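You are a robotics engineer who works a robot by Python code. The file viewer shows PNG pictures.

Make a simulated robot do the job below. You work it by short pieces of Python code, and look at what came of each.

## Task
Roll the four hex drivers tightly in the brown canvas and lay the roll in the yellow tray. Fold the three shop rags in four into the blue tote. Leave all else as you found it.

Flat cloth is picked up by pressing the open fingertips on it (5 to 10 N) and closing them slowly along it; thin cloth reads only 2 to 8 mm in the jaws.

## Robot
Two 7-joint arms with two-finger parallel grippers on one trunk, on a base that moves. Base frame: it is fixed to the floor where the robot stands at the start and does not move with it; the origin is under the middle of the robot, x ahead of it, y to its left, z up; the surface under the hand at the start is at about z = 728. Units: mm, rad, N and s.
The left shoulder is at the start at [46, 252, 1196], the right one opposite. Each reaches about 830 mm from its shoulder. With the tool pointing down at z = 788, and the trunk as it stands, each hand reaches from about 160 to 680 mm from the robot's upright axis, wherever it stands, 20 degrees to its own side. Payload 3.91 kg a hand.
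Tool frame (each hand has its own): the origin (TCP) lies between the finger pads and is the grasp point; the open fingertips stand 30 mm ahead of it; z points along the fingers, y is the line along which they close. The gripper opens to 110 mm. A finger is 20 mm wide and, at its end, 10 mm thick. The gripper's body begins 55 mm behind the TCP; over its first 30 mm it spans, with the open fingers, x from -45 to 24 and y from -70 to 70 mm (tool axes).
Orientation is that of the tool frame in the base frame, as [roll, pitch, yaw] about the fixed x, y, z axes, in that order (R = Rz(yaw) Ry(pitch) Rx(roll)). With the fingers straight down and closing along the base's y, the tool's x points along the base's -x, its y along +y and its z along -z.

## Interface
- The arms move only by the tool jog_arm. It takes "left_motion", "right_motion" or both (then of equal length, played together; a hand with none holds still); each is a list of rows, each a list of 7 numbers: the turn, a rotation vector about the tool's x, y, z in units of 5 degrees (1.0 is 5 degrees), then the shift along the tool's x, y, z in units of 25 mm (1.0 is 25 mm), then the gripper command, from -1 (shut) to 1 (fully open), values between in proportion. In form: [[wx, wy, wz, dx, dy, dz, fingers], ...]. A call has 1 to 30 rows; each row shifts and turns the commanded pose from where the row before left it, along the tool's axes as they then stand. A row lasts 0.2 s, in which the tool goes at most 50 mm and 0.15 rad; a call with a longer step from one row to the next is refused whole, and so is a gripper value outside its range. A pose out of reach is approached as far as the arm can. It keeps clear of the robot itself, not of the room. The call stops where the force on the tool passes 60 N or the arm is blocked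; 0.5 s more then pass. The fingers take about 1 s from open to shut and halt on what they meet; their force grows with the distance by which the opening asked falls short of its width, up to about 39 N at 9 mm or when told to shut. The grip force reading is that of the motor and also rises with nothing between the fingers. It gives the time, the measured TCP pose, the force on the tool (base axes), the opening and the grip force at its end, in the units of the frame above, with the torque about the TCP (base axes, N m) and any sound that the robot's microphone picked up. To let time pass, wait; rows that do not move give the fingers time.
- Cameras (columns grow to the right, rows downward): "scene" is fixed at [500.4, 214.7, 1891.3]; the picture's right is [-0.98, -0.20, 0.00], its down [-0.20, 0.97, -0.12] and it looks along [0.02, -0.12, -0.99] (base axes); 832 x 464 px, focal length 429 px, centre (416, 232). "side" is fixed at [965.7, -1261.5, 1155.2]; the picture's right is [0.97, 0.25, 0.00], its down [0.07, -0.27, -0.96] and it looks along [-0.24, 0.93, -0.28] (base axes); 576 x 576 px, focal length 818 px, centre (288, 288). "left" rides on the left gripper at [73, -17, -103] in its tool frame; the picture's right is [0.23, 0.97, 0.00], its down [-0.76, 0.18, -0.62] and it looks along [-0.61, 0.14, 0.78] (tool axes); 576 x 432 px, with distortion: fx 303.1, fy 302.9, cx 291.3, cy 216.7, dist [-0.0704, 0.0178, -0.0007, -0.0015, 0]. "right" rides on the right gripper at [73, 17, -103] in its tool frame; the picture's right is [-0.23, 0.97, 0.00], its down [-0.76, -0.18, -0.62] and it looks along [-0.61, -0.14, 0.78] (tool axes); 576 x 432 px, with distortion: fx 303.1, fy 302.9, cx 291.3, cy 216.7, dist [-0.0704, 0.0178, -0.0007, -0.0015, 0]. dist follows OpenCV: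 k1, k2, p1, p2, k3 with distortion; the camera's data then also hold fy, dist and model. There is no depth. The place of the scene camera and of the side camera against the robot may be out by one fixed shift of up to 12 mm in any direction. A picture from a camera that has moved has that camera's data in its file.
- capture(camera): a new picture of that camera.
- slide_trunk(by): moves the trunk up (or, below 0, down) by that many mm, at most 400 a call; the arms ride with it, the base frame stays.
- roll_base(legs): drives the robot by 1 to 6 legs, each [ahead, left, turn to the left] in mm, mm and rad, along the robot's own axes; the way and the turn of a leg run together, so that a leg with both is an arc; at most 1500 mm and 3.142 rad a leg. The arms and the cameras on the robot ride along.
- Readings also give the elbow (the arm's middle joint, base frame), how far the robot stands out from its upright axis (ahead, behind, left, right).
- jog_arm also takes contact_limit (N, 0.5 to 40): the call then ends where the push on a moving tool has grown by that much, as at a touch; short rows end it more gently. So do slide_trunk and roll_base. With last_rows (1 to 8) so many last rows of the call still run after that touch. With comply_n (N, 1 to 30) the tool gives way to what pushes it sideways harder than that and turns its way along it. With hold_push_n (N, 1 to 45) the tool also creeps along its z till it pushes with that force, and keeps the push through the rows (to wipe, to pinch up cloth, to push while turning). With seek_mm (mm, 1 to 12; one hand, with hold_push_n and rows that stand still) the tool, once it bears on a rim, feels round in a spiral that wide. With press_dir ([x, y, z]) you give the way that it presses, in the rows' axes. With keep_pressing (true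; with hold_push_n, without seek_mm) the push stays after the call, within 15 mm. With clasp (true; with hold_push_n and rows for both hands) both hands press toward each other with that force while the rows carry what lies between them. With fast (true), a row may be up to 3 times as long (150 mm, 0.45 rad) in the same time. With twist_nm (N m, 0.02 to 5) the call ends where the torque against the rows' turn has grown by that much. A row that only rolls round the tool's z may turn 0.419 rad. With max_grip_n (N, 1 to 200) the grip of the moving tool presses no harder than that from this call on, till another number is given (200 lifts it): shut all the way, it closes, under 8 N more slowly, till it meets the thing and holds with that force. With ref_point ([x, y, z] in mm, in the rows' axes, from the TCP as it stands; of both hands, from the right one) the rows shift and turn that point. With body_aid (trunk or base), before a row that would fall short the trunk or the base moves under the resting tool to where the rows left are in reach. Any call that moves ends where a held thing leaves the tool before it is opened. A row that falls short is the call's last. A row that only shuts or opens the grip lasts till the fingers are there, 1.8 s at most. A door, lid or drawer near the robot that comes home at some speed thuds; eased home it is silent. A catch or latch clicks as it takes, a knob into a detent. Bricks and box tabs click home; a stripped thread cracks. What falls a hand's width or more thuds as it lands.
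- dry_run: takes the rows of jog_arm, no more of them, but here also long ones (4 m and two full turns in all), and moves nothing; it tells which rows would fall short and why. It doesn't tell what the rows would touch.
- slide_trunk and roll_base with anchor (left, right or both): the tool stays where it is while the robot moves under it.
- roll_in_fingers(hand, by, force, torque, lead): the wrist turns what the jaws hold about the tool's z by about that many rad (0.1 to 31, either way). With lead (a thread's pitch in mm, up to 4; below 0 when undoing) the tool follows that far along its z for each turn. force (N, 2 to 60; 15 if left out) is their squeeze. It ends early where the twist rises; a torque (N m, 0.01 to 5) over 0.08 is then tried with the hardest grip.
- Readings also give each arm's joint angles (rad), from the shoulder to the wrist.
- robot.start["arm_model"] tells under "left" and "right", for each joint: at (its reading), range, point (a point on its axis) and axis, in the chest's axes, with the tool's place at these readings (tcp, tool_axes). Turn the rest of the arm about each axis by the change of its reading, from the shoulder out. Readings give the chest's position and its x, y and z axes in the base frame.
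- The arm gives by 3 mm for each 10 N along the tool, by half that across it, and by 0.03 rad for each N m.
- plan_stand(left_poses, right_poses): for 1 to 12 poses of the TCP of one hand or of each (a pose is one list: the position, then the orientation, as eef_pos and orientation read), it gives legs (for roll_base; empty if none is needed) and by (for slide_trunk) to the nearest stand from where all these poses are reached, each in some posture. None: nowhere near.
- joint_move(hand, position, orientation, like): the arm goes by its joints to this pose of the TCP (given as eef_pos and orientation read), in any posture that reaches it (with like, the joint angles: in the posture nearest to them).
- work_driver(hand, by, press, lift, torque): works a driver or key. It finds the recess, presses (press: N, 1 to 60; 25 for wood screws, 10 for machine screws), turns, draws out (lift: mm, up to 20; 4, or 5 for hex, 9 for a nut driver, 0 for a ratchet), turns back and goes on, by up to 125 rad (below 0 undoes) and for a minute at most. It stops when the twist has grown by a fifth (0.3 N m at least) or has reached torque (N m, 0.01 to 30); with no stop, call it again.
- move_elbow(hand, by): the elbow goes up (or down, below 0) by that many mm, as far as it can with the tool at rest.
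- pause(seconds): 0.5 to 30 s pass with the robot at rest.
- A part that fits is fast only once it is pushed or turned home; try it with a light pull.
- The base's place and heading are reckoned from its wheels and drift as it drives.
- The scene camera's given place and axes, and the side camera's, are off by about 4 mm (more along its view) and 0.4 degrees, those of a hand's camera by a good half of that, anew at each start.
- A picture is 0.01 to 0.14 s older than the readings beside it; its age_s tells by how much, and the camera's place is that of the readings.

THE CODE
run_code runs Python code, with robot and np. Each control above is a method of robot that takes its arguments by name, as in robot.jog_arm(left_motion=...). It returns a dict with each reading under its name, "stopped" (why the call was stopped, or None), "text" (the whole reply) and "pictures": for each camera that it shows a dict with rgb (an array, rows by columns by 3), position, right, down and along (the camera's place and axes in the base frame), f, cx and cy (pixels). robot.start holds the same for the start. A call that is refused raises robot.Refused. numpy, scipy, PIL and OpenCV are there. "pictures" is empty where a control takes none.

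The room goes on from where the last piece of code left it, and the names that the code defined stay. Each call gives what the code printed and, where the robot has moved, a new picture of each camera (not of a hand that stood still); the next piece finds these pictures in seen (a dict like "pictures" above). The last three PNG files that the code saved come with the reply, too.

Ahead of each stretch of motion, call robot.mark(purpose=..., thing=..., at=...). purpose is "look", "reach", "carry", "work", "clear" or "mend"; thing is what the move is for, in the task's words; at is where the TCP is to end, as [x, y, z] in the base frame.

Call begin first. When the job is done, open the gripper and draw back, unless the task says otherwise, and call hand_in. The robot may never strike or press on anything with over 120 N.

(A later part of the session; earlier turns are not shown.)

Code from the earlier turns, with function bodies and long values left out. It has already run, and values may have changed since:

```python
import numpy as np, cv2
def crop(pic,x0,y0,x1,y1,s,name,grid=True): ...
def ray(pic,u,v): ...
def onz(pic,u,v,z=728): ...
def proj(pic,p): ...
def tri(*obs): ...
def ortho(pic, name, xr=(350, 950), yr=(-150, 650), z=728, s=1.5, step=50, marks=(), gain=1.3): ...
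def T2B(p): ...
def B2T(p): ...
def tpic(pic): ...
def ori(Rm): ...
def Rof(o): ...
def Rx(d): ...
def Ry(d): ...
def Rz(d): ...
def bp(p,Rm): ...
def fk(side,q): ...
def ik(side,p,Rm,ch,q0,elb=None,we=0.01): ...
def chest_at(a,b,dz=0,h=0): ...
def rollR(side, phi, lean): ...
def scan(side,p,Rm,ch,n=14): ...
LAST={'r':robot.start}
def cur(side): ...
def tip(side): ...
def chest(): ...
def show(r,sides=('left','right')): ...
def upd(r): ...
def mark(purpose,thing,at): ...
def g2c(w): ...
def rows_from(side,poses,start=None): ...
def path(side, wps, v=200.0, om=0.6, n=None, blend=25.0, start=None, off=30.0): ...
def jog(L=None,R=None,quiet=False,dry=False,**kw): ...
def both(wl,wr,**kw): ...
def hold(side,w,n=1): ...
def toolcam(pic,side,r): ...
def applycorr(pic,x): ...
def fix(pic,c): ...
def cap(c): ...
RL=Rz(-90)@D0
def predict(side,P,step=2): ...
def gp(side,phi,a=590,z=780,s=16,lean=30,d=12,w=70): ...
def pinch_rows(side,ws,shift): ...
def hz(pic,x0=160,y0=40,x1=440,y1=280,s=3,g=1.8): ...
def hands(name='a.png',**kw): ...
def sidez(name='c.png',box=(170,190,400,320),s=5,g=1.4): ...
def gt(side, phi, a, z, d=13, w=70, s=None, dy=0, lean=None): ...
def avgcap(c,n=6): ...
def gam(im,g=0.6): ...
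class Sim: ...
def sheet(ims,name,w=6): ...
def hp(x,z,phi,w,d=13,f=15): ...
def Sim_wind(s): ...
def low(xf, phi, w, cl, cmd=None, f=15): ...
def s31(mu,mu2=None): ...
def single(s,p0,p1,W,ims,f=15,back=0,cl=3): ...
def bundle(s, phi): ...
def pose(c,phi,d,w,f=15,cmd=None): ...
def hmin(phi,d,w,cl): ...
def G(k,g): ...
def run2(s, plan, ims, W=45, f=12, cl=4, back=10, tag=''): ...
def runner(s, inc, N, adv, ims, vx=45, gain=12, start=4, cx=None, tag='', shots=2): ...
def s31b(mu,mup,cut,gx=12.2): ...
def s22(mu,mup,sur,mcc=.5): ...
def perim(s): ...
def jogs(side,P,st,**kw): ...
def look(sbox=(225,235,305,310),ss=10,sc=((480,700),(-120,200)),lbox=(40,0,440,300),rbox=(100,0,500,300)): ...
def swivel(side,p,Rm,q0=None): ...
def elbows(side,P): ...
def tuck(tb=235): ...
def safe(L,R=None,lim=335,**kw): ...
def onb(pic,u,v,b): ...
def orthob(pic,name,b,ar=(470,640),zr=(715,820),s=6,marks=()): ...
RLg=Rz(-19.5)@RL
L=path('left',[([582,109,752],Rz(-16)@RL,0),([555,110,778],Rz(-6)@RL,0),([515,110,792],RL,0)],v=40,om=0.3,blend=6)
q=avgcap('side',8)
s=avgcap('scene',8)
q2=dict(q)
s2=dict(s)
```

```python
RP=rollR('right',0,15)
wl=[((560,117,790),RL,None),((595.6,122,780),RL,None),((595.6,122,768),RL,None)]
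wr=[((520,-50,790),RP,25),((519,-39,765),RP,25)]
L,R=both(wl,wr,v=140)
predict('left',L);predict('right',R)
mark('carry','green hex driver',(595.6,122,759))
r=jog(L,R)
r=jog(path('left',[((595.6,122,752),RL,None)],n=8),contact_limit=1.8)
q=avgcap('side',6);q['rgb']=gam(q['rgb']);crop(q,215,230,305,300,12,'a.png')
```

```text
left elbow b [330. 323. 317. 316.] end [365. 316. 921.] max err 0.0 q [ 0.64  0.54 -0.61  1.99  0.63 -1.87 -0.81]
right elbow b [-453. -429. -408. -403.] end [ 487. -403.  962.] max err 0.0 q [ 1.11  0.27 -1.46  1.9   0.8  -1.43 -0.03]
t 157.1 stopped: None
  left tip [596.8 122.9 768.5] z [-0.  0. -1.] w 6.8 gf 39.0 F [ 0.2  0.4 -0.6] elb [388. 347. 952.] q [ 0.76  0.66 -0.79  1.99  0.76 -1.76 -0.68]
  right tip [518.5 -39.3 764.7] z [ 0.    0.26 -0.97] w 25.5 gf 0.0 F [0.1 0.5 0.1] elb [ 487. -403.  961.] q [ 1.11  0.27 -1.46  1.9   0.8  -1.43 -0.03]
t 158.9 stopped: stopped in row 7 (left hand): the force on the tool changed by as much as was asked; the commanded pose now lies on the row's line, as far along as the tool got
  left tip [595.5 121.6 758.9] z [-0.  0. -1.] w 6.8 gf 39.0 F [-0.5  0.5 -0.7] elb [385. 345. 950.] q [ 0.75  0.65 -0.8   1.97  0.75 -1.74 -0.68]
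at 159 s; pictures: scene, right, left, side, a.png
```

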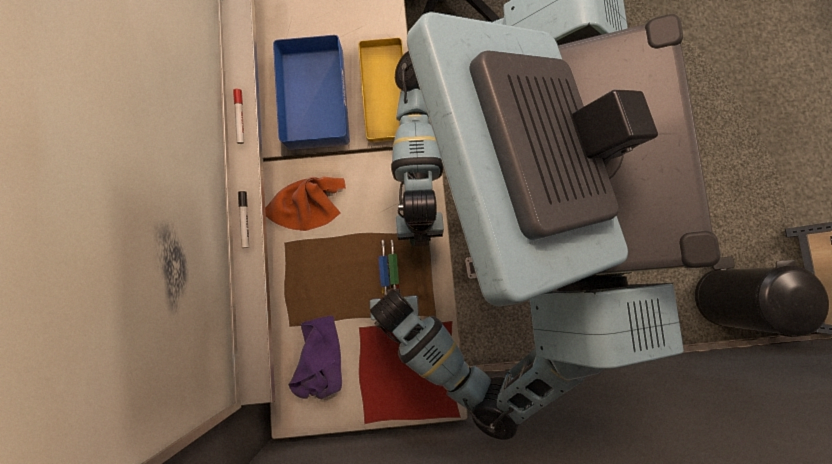

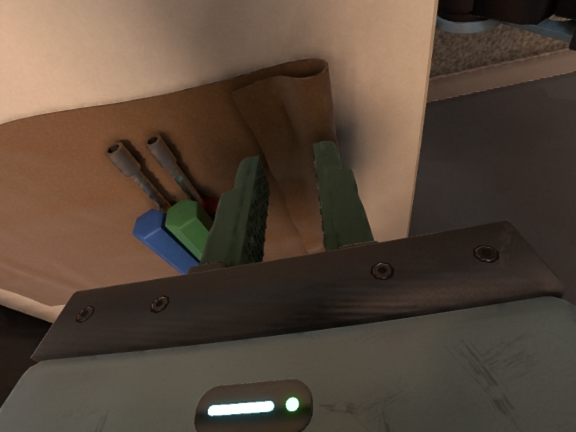

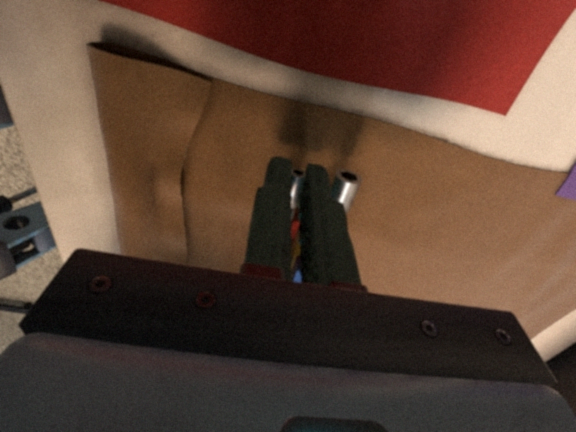

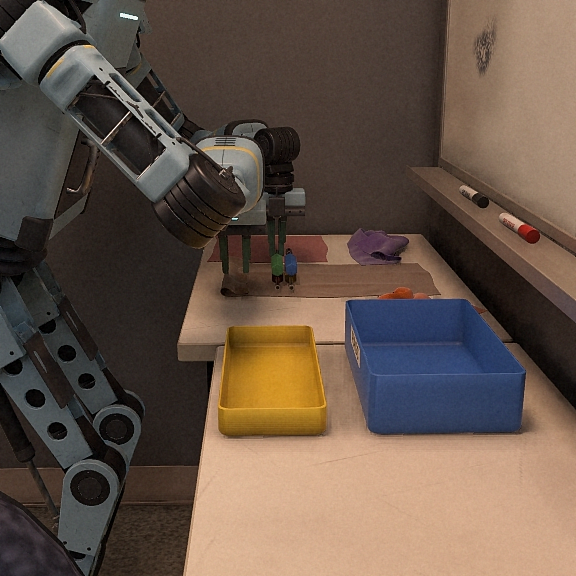

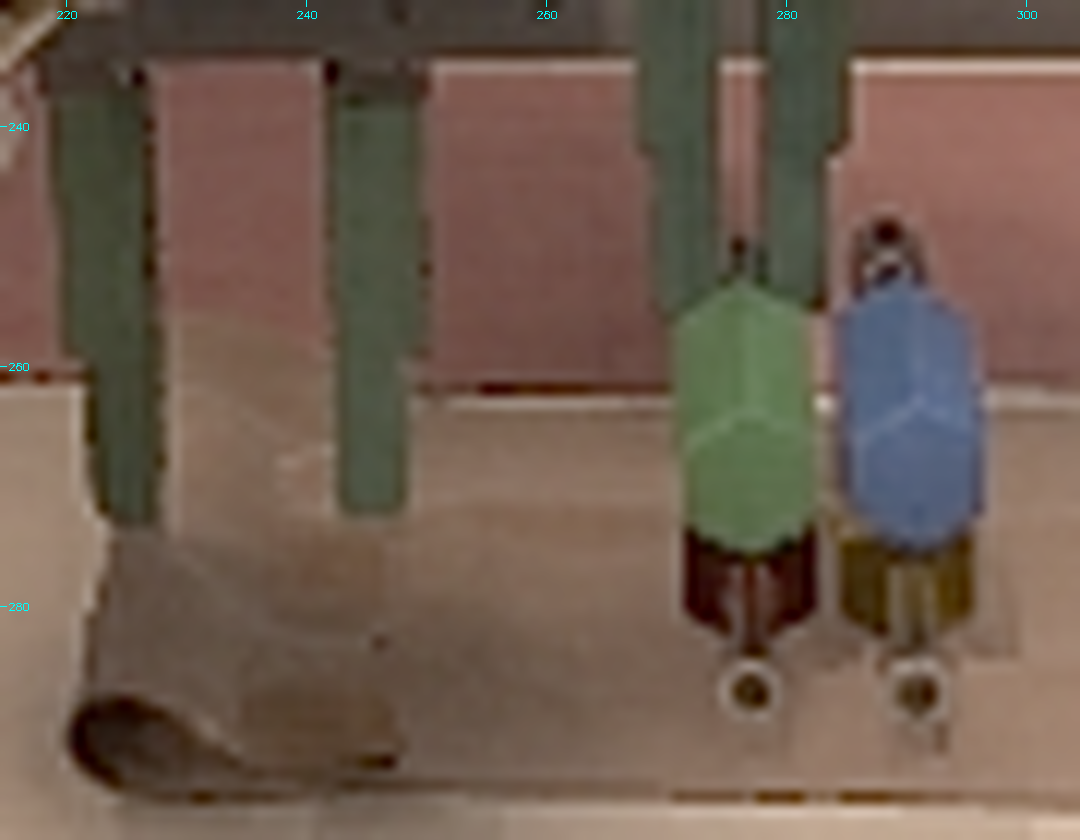

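```python
l=avgcap('left',6);rr=avgcap('right',6)
l['rgb']=gam(l['rgb'],.7);rr['rgb']=gam(rr['rgb'],.7)
ortho(l,'a.png',xr=(470,620),yr=(40,170),z=736,s=6,step=10,gain=1.1)
ortho(rr,'b.png',xr=(470,620),yr=(-100,30),z=731,s=6,step=10,gain=1.1)
```

```text
at 159 s; pictures: a.png, b.png
```

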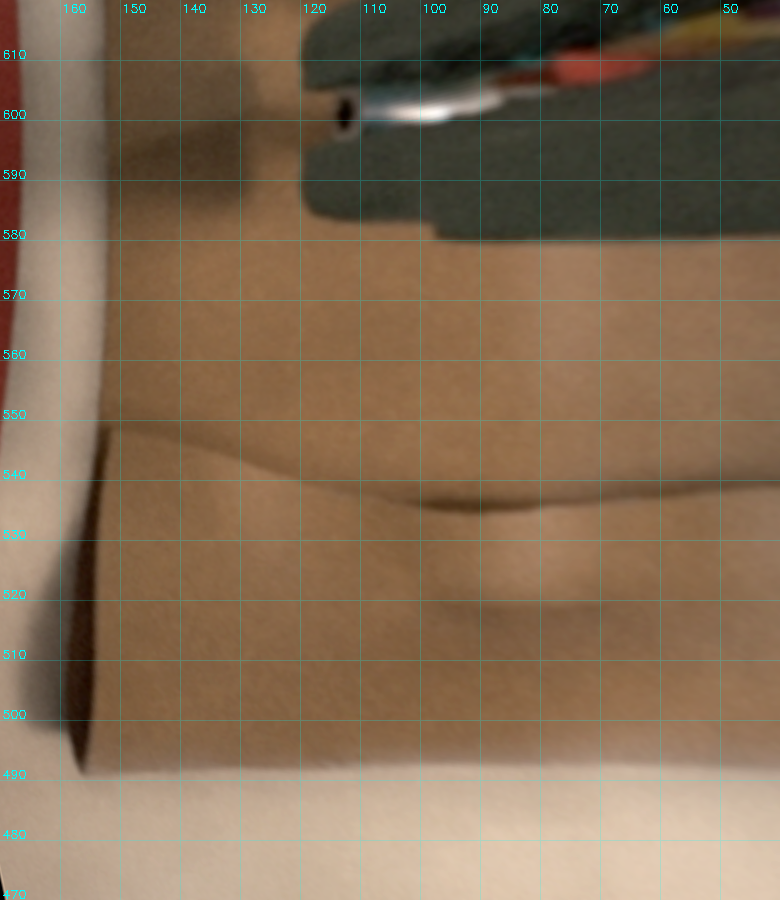

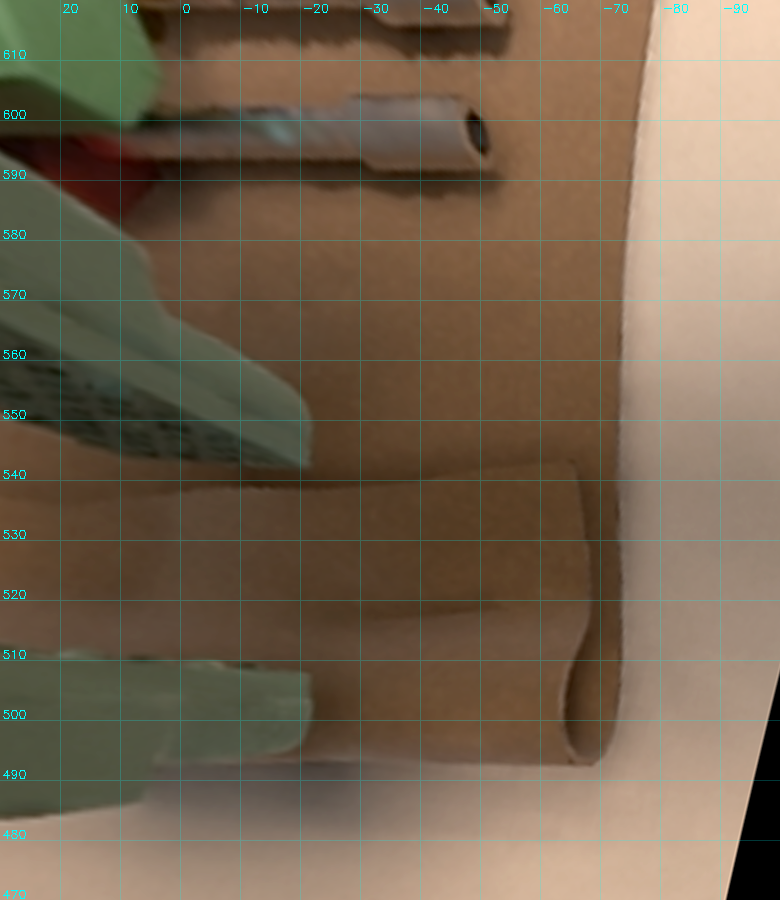

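```python
mark('clear','green hex driver',(595.6,122,780))
r=jog(hold('left',14,3),quiet=True)
mark('reach','brown canvas',(517,112,734))
wl=[((595.0,122,780),RL,14),((560,117,785),RL,20),((517,112,765),RL,23),((517,112,738),RL,23)]
wr=[((517.5,-39,760),RP,23),((517,-39,735),RP,23)]
L,R=both(wl,wr,v=130,blend=12)
r=jog(L,R,max_grip_n=200)
r=jog(hold('left',23,6),hold('right',23,6),hold_push_n=5)
look(sbox=(205,230,305,305),ss=10)
```

```text
t 161.7 stopped: None
  left tip [516.8 112.6 738.1] z [ 0.01  0.   -1.  ] w 22.6 gf 0.0 F [ 0.4 -0.   0.1] elb [336. 364. 944.] q [ 0.58  0.72 -0.86  2.16  0.63 -1.69 -0.56]
  right tip [517.  -39.3 735.2] z [ 0.01  0.26 -0.97] w 22.4 gf 0.0 F [-0.1  0.7  0.2] elb [ 478. -402.  952.] q [ 1.07  0.27 -1.48  1.84  0.76 -1.37 -0.06]
t 163.2 stopped: None
  left tip [516.9 112.6 734.1] z [ 0.01  0.   -1.  ] w 22.6 gf 0.2 F [-0.   1.   4.9] elb [336. 363. 943.] q [ 0.57  0.72 -0.87  2.15  0.62 -1.68 -0.56]
  right tip [517.6 -37.6 729.9] z [ 0.01  0.26 -0.97] w 22.6 gf 0.3 F [-0.3 -0.3  5.3] elb [ 476. -401.  951.] q [ 1.07  0.26 -1.49  1.82  0.75 -1.35 -0.07]
at 163 s; pictures: scene, right, left, side, a.png, b.png, c.png
```

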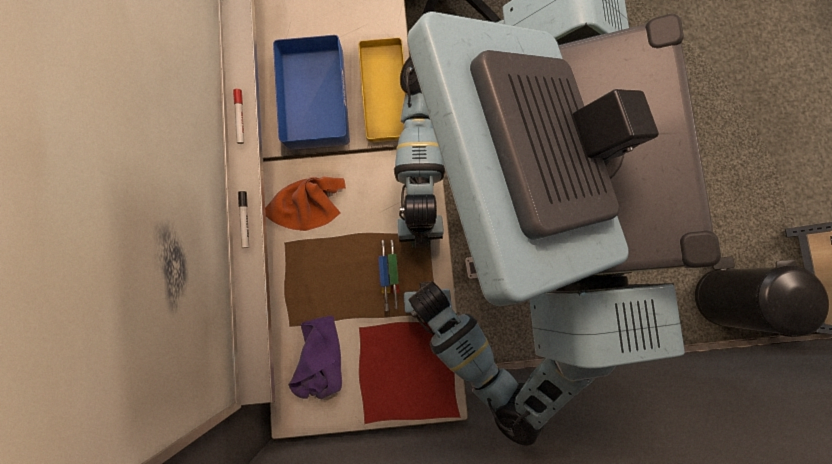

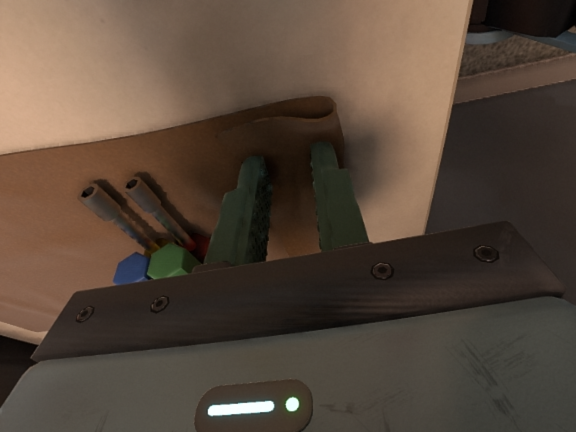

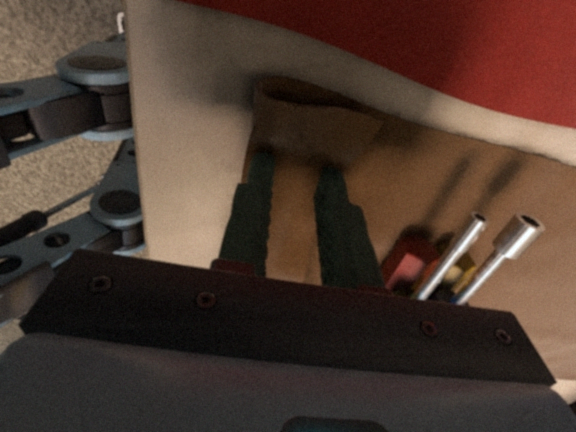

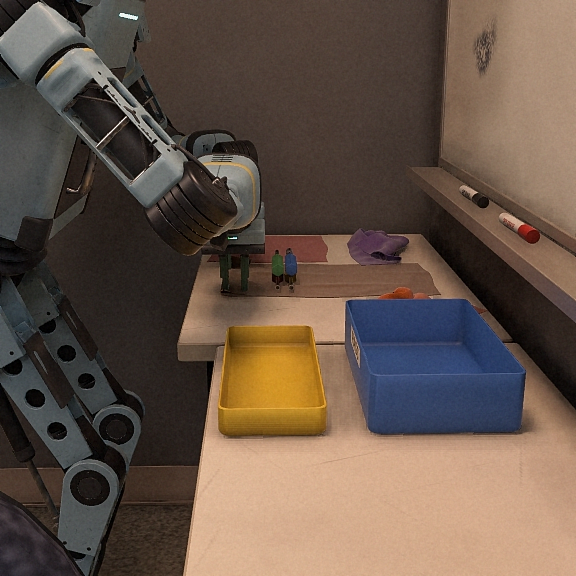

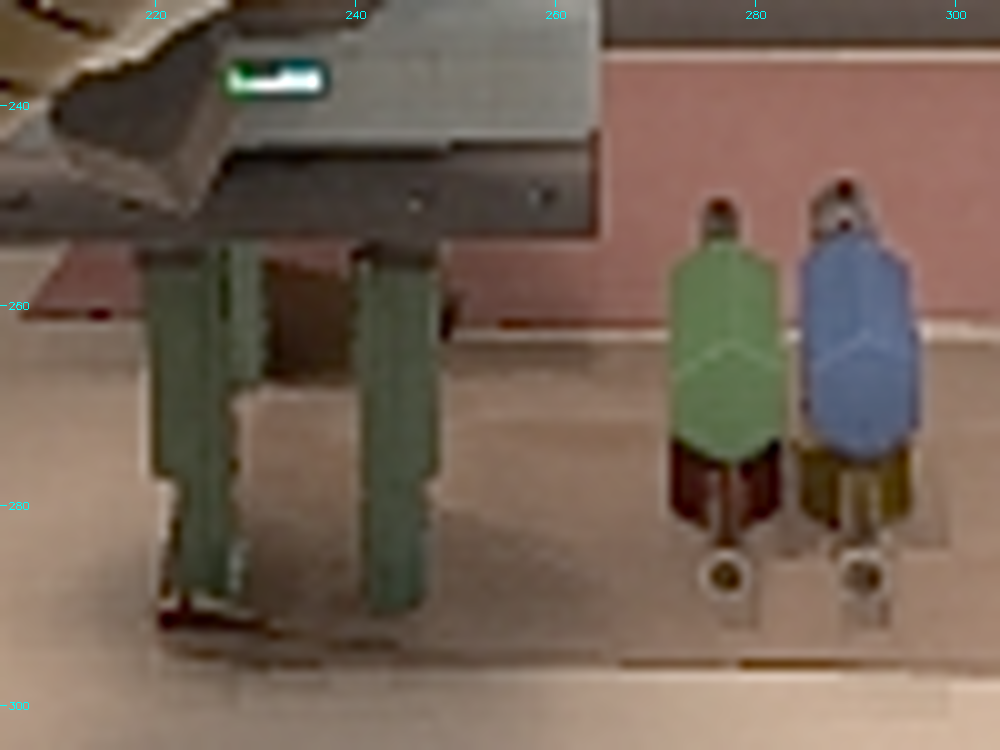

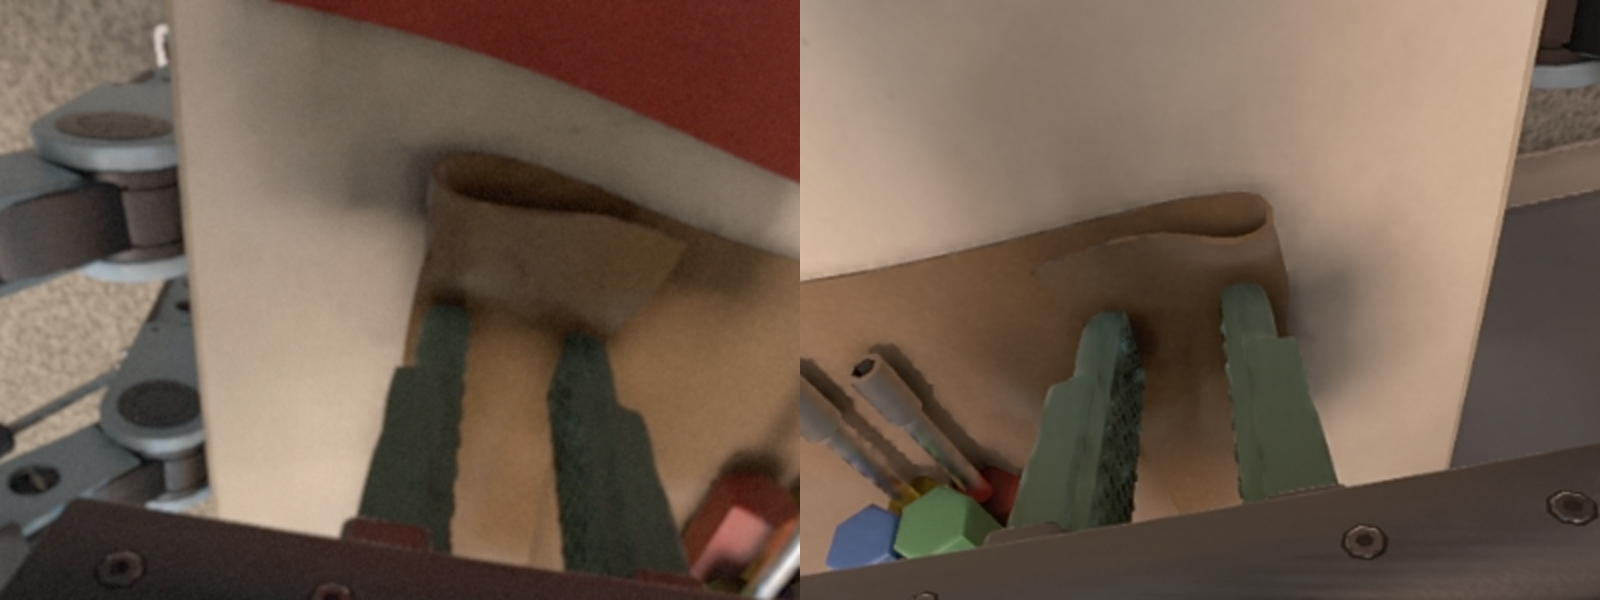

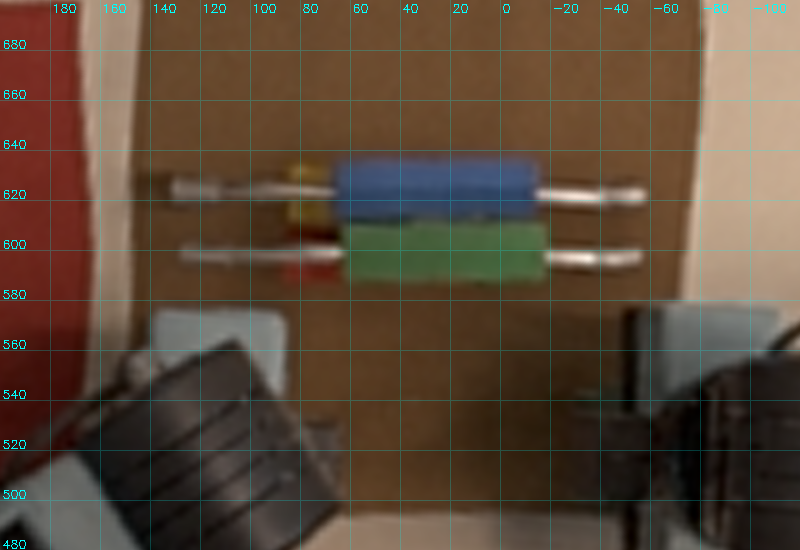

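```python
mark('work','brown canvas',(507,112,734))
ws=[19.5,16,12.5,0,0,0]
r=jog(pinch_rows('left',ws,(-10,0,0)),pinch_rows('right',ws,(-10,0,0)),hold_push_n=5)
look(sbox=(205,230,305,305),ss=10)
```

```text
t 164.6 stopped: None
  left tip [507.8 112.  733.8] z [ 0.01 -0.   -1.  ] w 1.8 gf 38.8 F [2.3 0.9 5.1] elb [331. 366. 944.] q [ 0.56  0.73 -0.87  2.17  0.62 -1.68 -0.55]
  right tip [507.5 -36.4 730.1] z [ 0.01  0.26 -0.96] w 1.8 gf 39.1 F [1.8 0.5 5. ] elb [ 473. -401.  948.] q [ 1.05  0.26 -1.5   1.85  0.73 -1.36 -0.04]
at 165 s; pictures: scene, right, left, side, a.png, b.png, c.png
```

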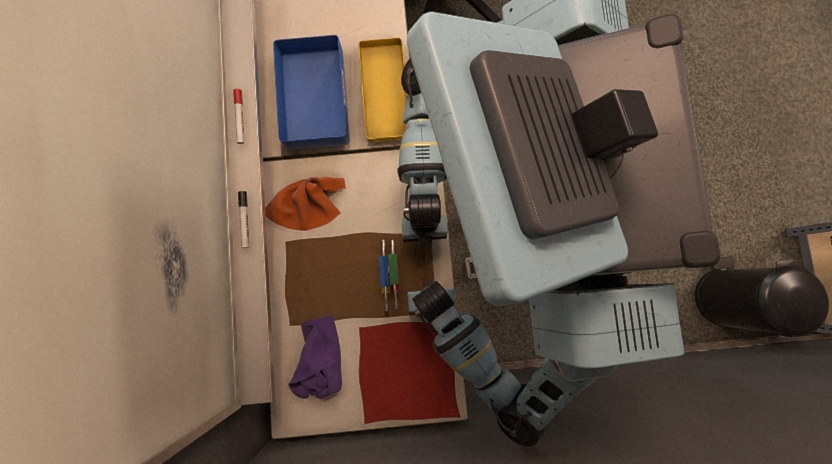

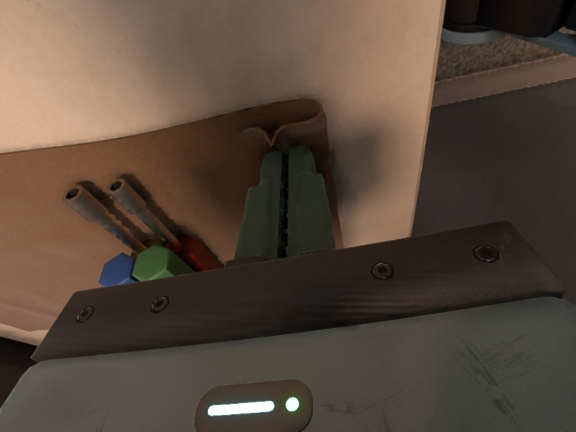

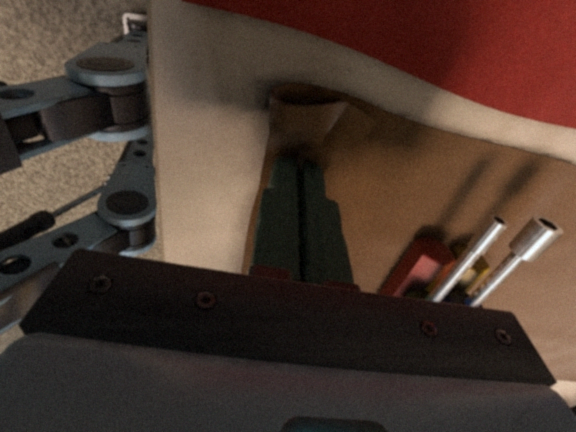

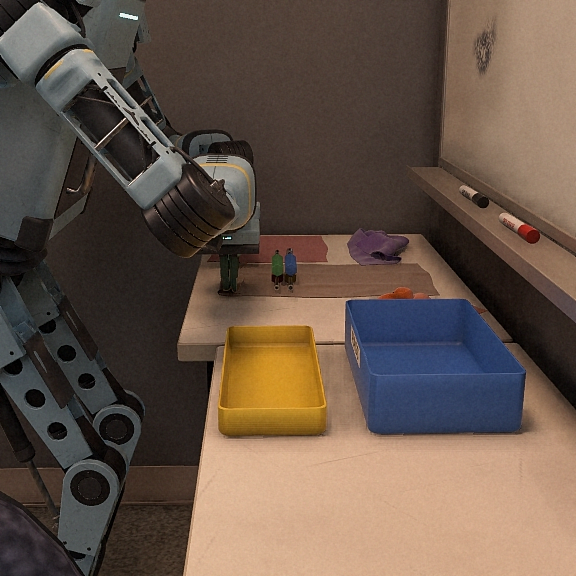

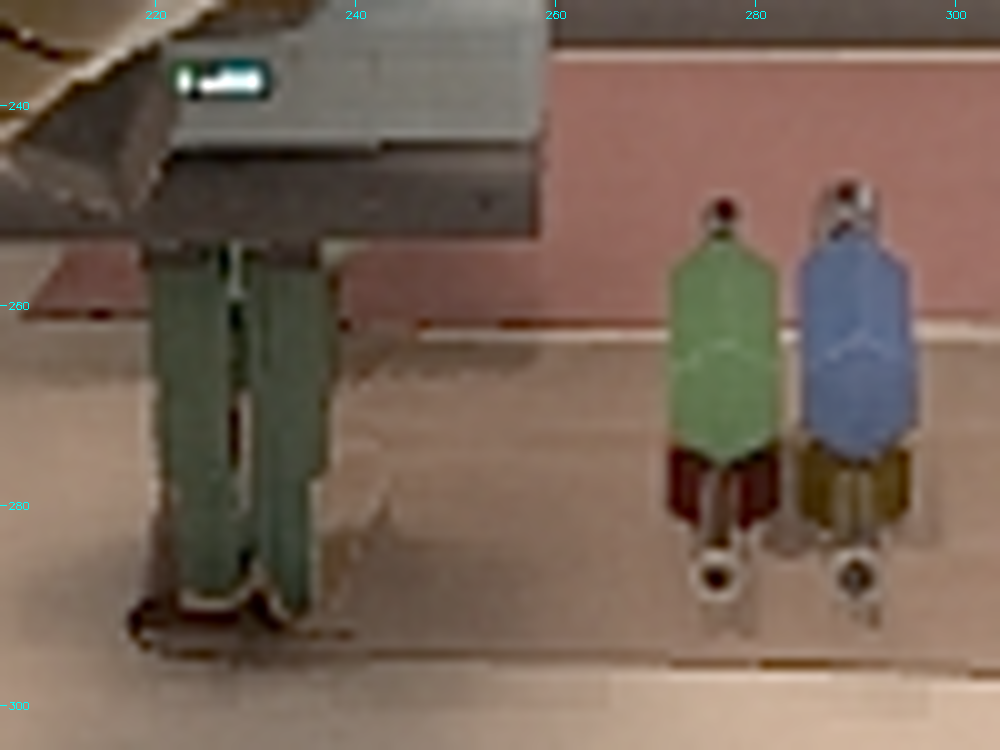

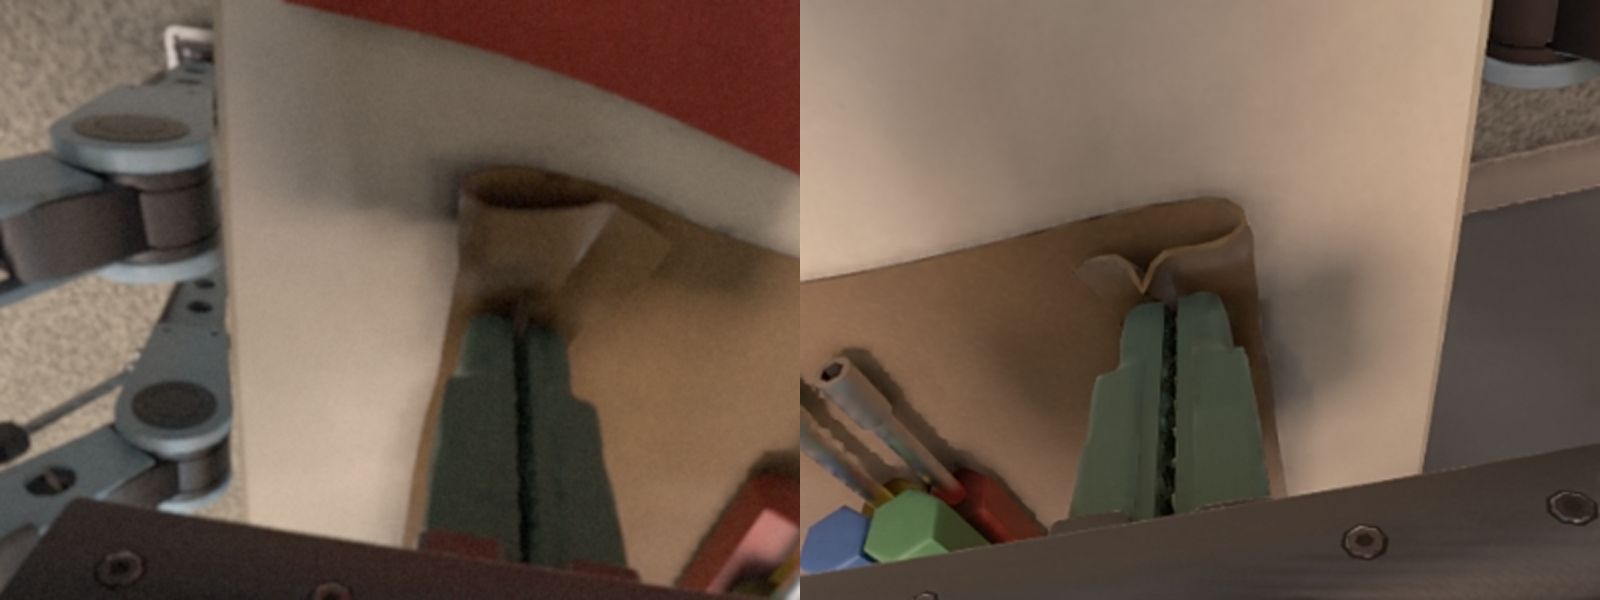

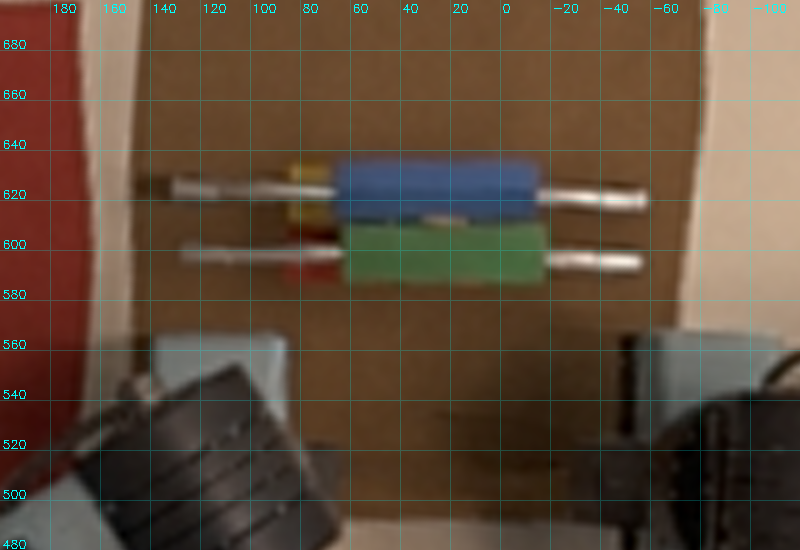

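```python
print(robot.start['arm_model']['left'])
def dry(side,wps):
    P=[(np.array(p,float)-30*Rm[:,2],Rm,20) for p,Rm in wps]
    r=robot.dry_run(**{side+'_motion':rows_from(side,P)});print(side,r['text'][:420]);return r
for a,lean in ((830,25),(810,25),(800,25),(800,15),(790,15)):
    print(a,lean);dry('right',[((650,-40,800),rollR('right',0,lean)),((a,-45,730),rollR('right',0,lean))])
for a in (430,400,380):
    print(a);dry('right',[((a,-45,745),rollR('right',0,25))]);dry('left',[((a,110,745),rollR('left',0,0))])
```

```text
{'at': [0.69639, 0.54926, -0.10856, 1.73608, 0.62256, -1.99404, 0.20089], 'range': [[-1.15192, 2.96706], [-0.40143, 2.56563], [-2.56563, 2.56563], [0.03491, 2.51327], [-2.86234, 2.86234], [-2.00713, 2.00713], [-3.00197, 3.00197]], 'point': [[20.0, 182.0, 0.0], [20.0, 252.0, 0.0], [74.6, 304.1, -65.3], [226.0, 423.0, -199.9], [314.8, 420.6, -148.2], [460.6, 383.6, -3.2], [479.5, 383.2, -54.9]], 'axis': [[0.0, -1.0, 0.0], [0.7672, 0.0, 0.6414], [-0.5471, -0.522, 0.6543], [0.2498, -0.8479, -0.4676], [-0.698, 0.177, -0.6939], [-0.1883, -0.9802, -0.0606], [-0.3432, 0.0079, 0.9392]], 'slides': [False, False, False, False, False, False, False], 'tcp': [525.8, 382.1, -181.6], 'tool_axes': [[-0.9392, -0.0019, -0.3432], [0.0009, 1.0, -0.008], [0.3432, -0.0079, -0.9392]]}
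830 25
right right hand would fall short: row 2 (row 2: the arm is stretched; short by 25.0 mm and 0.0 rad; the last pose is in reach with the trunk moved by -150.0 mm; with body_aid the robot looks for a place from which the rows are in reach)
810 25
right right hand would fall short: row 2 (row 2: the arm is stretched; short by 7.0 mm and 0.0 rad; the last pose is in reach with the trunk moved by -100.0 mm; with body_aid the robot looks for a place from which the rows are in reach)
800 25
right every row is in reach
800 15
right right hand would fall short: row 2 (row 2: the arm is stretched; short by 5.0 mm and 0.0 rad; the last pose is in reach with the trunk moved by -100.0 mm; with body_aid the robot looks for a place from which the rows are in reach)
790 15
right every row is in reach
430
right every row is in reach
left every row is in reach
400
right every row is in reach
left every row is in reach
380
right every row is in reach
left every row is in reach
at 165 s; pictures: scene, side
```

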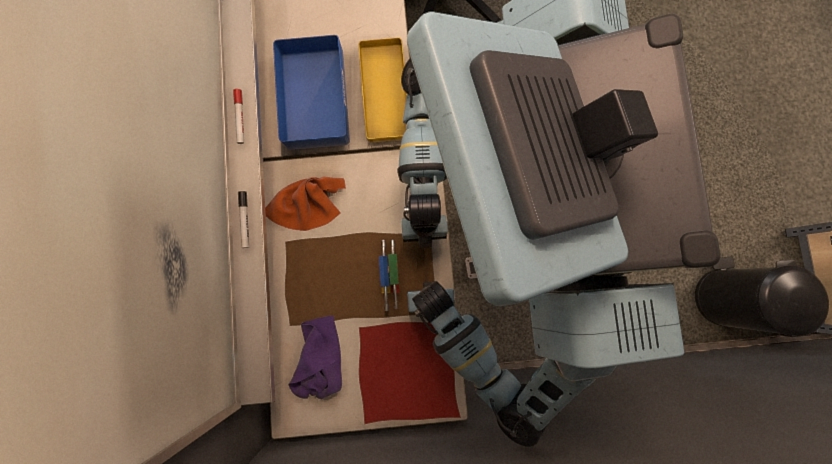

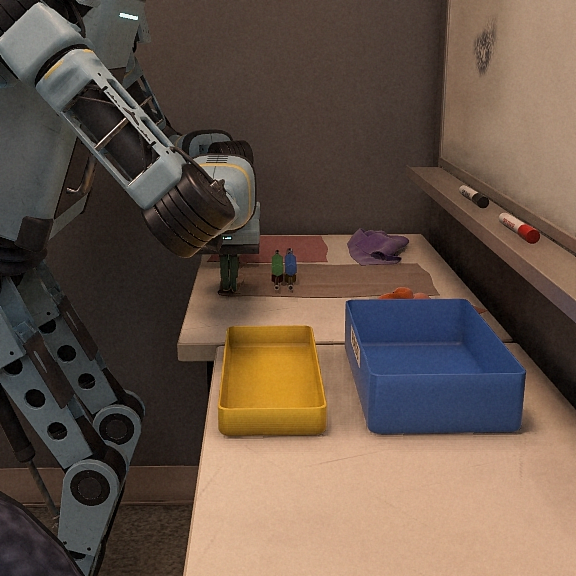

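```python
ch=chest();print(ch)
```

```text
(array([ 238.75520335,  -91.76466025, 1203.5       ]), array([[ 9.39752893e-01, -7.72231589e-05,  3.41904195e-01],
       [ 1.75808078e-04,  9.99957961e-01, -1.47273269e-04],
       [-3.41900000e-01,  2.00000000e-04,  9.39700000e-01]]))
at 165 s; pictures: none, as the robot has not moved
```

```python
for a,phi,lean in ((400,0,0),(400,-20,0),(400,20,0),(455,0,0),(455,-20,0),(810,0,0)):
    Rm=rollR('left',phi,lean);print(a,phi,lean);swivel('left',np.array([a,110,742])-30*Rm[:,2],Rm)
for a,phi,lean in ((400,0,25),(400,-20,25),(455,-20,25)):
    Rm=rollR('right',phi,lean);print('R',a,phi,lean);swivel('right',np.array([a,-40,742])-30*Rm[:,2],Rm)
print(LAST['r']['text'][-900:])
```

```text
400 0 0
   [ 0.14  0.68 -0.72  2.43  0.34 -1.79 -0.59] 3.4 [223. 355. 927.] [403. 106. 962.]
   [ 0.32  0.81 -0.94  2.43  0.42 -1.71 -0.41] 2.8 [269. 385. 950.] [402. 107. 962.]
   [ 0.44  0.87 -1.07  2.43  0.46 -1.66 -0.31] 2.1 [294. 397. 964.] [401. 107. 962.]
   [ 0.53  0.9  -1.17  2.43  0.48 -1.63 -0.25] 1.5 [309. 403. 973.] [401. 108. 962.]
400 -20 0
   [ 0.88  0.91 -1.86  2.48 -0.05 -1.57  0.17] 4.6 [364. 406. 997.] [324. 104. 947.]
   [ 0.78  0.93 -1.76  2.48 -0.06 -1.56  0.11] 4.1 [346. 409. 993.] [325. 105. 947.]
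   [ 0.74  0.94 -1.71  2.48 -0.07 -1.56  0.08] 3.7 [338. 411. 991.] [325. 106. 946.]
   [ 0.71  0.94 -1.68  2.48 -0.07 -1.55  0.07] 3.3 [333. 412. 991.] [325. 107. 946.]
400 20 0
   [ 0.33  0.62 -0.69  2.23  0.76 -1.98 -0.59] 1.7 [274. 339. 915.] [476. 108. 948.]
   [ 0.33  0.63 -0.69  2.23  0.76 -1.98 -0.58] 1.6 [275. 340. 916.] [477. 108. 949.]
   [ 0.43  0.71 -0.82  2.24  0.84 -1.88 -0.49] 1.2 [300. 362. 934.] [476. 109. 949.]
   [ 0.53  0.77 -0.94  2.24  0.9  -1.81 -0.42] 0.7 [320. 376. 949.] [476. 109. 949.]
455 0 0
   [ 0.15  0.46 -0.49  2.32  0.31 -1.9  -0.87] 2.5 [222. 295. 893.] [458. 108. 962.]
   [ 0.29  0.65 -0.69  2.32  0.45 -1.81 -0.64] 2.0 [265. 345. 919.] [457. 108. 962.]
   [ 0.41  0.75 -0.84  2.32  0.53 -1.73 -0.5 ] 1.5 [294. 370. 939.] [456. 108. 962.]
   [ 0.51  0.8  -0.96  2.32  0.57 -1.68 -0.42] 0.9 [314. 383. 954.] [456. 109. 962.]
455 -20 0
   [ 0.24  0.81 -0.95  2.42  0.03 -1.53 -0.42] 3.5 [249. 384. 949.] [382. 106. 949.]
   [ 0.42  0.88 -1.14  2.42  0.06 -1.52 -0.27] 2.9 [286. 400. 965.] [381. 106. 949.]
   [ 0.51  0.91 -1.25  2.42  0.07 -1.51 -0.2 ] 2.2 [304. 405. 974.] [380. 107. 949.]
   [ 0.57  0.92 -1.31  2.42  0.08 -1.5  -0.16] 1.5 [315. 408. 980.] [380. 108. 949.]
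810 0 0
   [ 1.08  0.03 -0.25  0.94  0.19 -1.64 -1.39] 3.2 [501. 162. 968.] [806. 111. 962.]
   [ 1.11  0.12 -0.45  0.94  0.39 -1.61 -1.29] 3.5 [506. 187. 975.] [805. 111. 962.]
   [ 1.15  0.19 -0.62  0.95  0.55 -1.57 -1.21] 4.1 [511. 206. 984.] [805. 112. 962.]
   [ 1.19  0.24 -0.76  0.95  0.68 -1.53 -1.15] 4.8 [516. 220. 994.] [804. 112. 962.]
R 400 0 25
   [ 0.62  0.36 -1.34  2.14  0.41 -1.41 -0.13] 0.7 [ 350. -432.  888.] [ 400. -132.  942.]
   [ 0.66  0.37 -1.38  2.14  0.42 -1.39 -0.09] 0.1 [ 361. -436.  892.] [ 400. -133.  941.]
   [ 0.69  0.38 -1.41  2.14  0.43 -1.37 -0.06] 0.9 [ 369. -438.  896.] [ 400. -134.  941.]
   [ 0.71  0.38 -1.43  2.14  0.44 -1.35 -0.04] 1.8 [ 374. -440.  899.] [ 400. -135.  941.]
R 400 -20 25
   [ 0.69  0.37 -1.63  2.18 -0.06 -1.38  0.05] 0.7 [ 362. -437.  893.] [ 332. -132.  930.]
   [ 0.67  0.38 -1.62  2.19 -0.06 -1.37  0.04] 0.1 [ 359. -439.  893.] [ 332. -133.  929.]
   [ 0.67  0.38 -1.61  2.19 -0.06 -1.37  0.03] 0.9 [ 356. -440.  892.] [ 332. -134.  929.]
   [ 0.66  0.39 -1.61  2.19 -0.06 -1.36  0.02] 1.8 [ 355. -441.  892.] [ 332. -135.  929.]
R 455 -20 25
   [ 0.63  0.37 -1.41  2.13  0.06 -1.32 -0.16] 0.7 [ 352. -436.  890.] [ 387. -132.  930.]
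   [ 0.66  0.38 -1.44  2.13  0.07 -1.32 -0.12] 0.1 [ 360. -439.  893.] [ 387. -133.  929.]
   [ 0.68  0.38 -1.46  2.13  0.07 -1.31 -0.1 ] 0.9 [ 365. -440.  895.] [ 387. -134.  929.]
   [ 0.7   0.39 -1.47  2.13  0.07 -1.3  -0.09] 1.7 [ 369. -442.  897.] [ 387. -135.  929.]
.08, 0.03, 0.01]
left_gripper_width: 1.8
left_finger_force: 38.8
left_joint angles: [0.557, 0.731, -0.869, 2.175, 0.62, -1.681, -0.553]
left_elbow: [217.2, 443.0, 944.1]
right_eef_pos: [499.9, 97.2, 759.0]
right_orientation: [-3.136, 0.267, -1.29]
right_ft_force: [1.6, 1.0, 5.0]
right_mean force: [1.73, 0.93, 4.84]
right_torque: [-0.07, -0.1, -0.01]
right_gripper_width: 1.8
right_finger_force: 39.1
right_joint angles: [1.054, 0.262, -1.497, 1.847, 0.731, -1.361, -0.045]
right_elbow: [565.0, -255.0, 948.1]
left joints allow a turn about the tool's z of: [2.793, -3.316]
right joints allow a turn about the tool's z of: [2.967, -4.014]
trunk travel left (down, up): [-454.0, 60.0]
robot x, y, heading: [226.7, -27.7, 0.282]
stands out: [350.0, 280.0, 540.0, 360.0]
chest position: [254.8, -22.4, 1203.5]
chest axes: [[0.9033, 0.2592, -0.3419], [-0.2757, 0.9612, 0.0002], [0.3287, 0.0941, 0.9397]]
at 165 s; pictures: none, as the robot has not moved
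```

```python
dLR=np.array([-2.7,0,-3.5])
def two(wps,bl=112,br=-37,lean=15,w=0):
    wl=[((a,bl,z),rollR('left',phi,0),w) for a,z,phi in wps]
    wr=[(np.array([a,br,z])+dLR,rollR('right',phi,lean),w) for a,z,phi in wps]
    return wl,wr
wl,wr=two([(511,772,0),(545,812,3),(600,822,10),(640,802,17),(655,772,20)])
L,R=both(wl,wr,v=110,blend=18)
predict('left',L);predict('right',R)
mark('work','brown canvas',(655,112,750))
r=safe(L,R,lim=350)
look(sbox=(235,225,335,300),ss=10,sc=((520,740),(-120,200)))
```

```text
left elbow b [366. 364. 352. 333. 313. 289. 283.] end [473. 283. 973.] max err 0.0 q [ 1.05  0.44 -0.85  1.43  1.01 -1.93 -0.86]
right elbow b [-402. -400. -396. -385. -365. -338. -331.] end [ 530. -331. 1003.] max err 0.0 q [ 1.27  0.05 -1.22  1.1   1.29 -1.51 -0.59]
t 167.4 stopped: None
  left tip [654.  112.7 769.9] z [-0.34  0.   -0.94] w 1.8 gf 38.8 F [ 0.2 -0.1 -0.4] elb [ 489.  305. 1004.] q [ 1.18  0.53 -1.08  1.43  1.19 -1.79 -0.79]
  right tip [652.1 -37.2 766. ] z [-0.33  0.26 -0.91] w 1.8 gf 39.2 F [0.2 0.5 0. ] elb [ 530. -331. 1003.] q [ 1.27  0.04 -1.23  1.1   1.3  -1.5  -0.59]
at 167 s; pictures: scene, right, left, side, a.png, b.png, c.png
```

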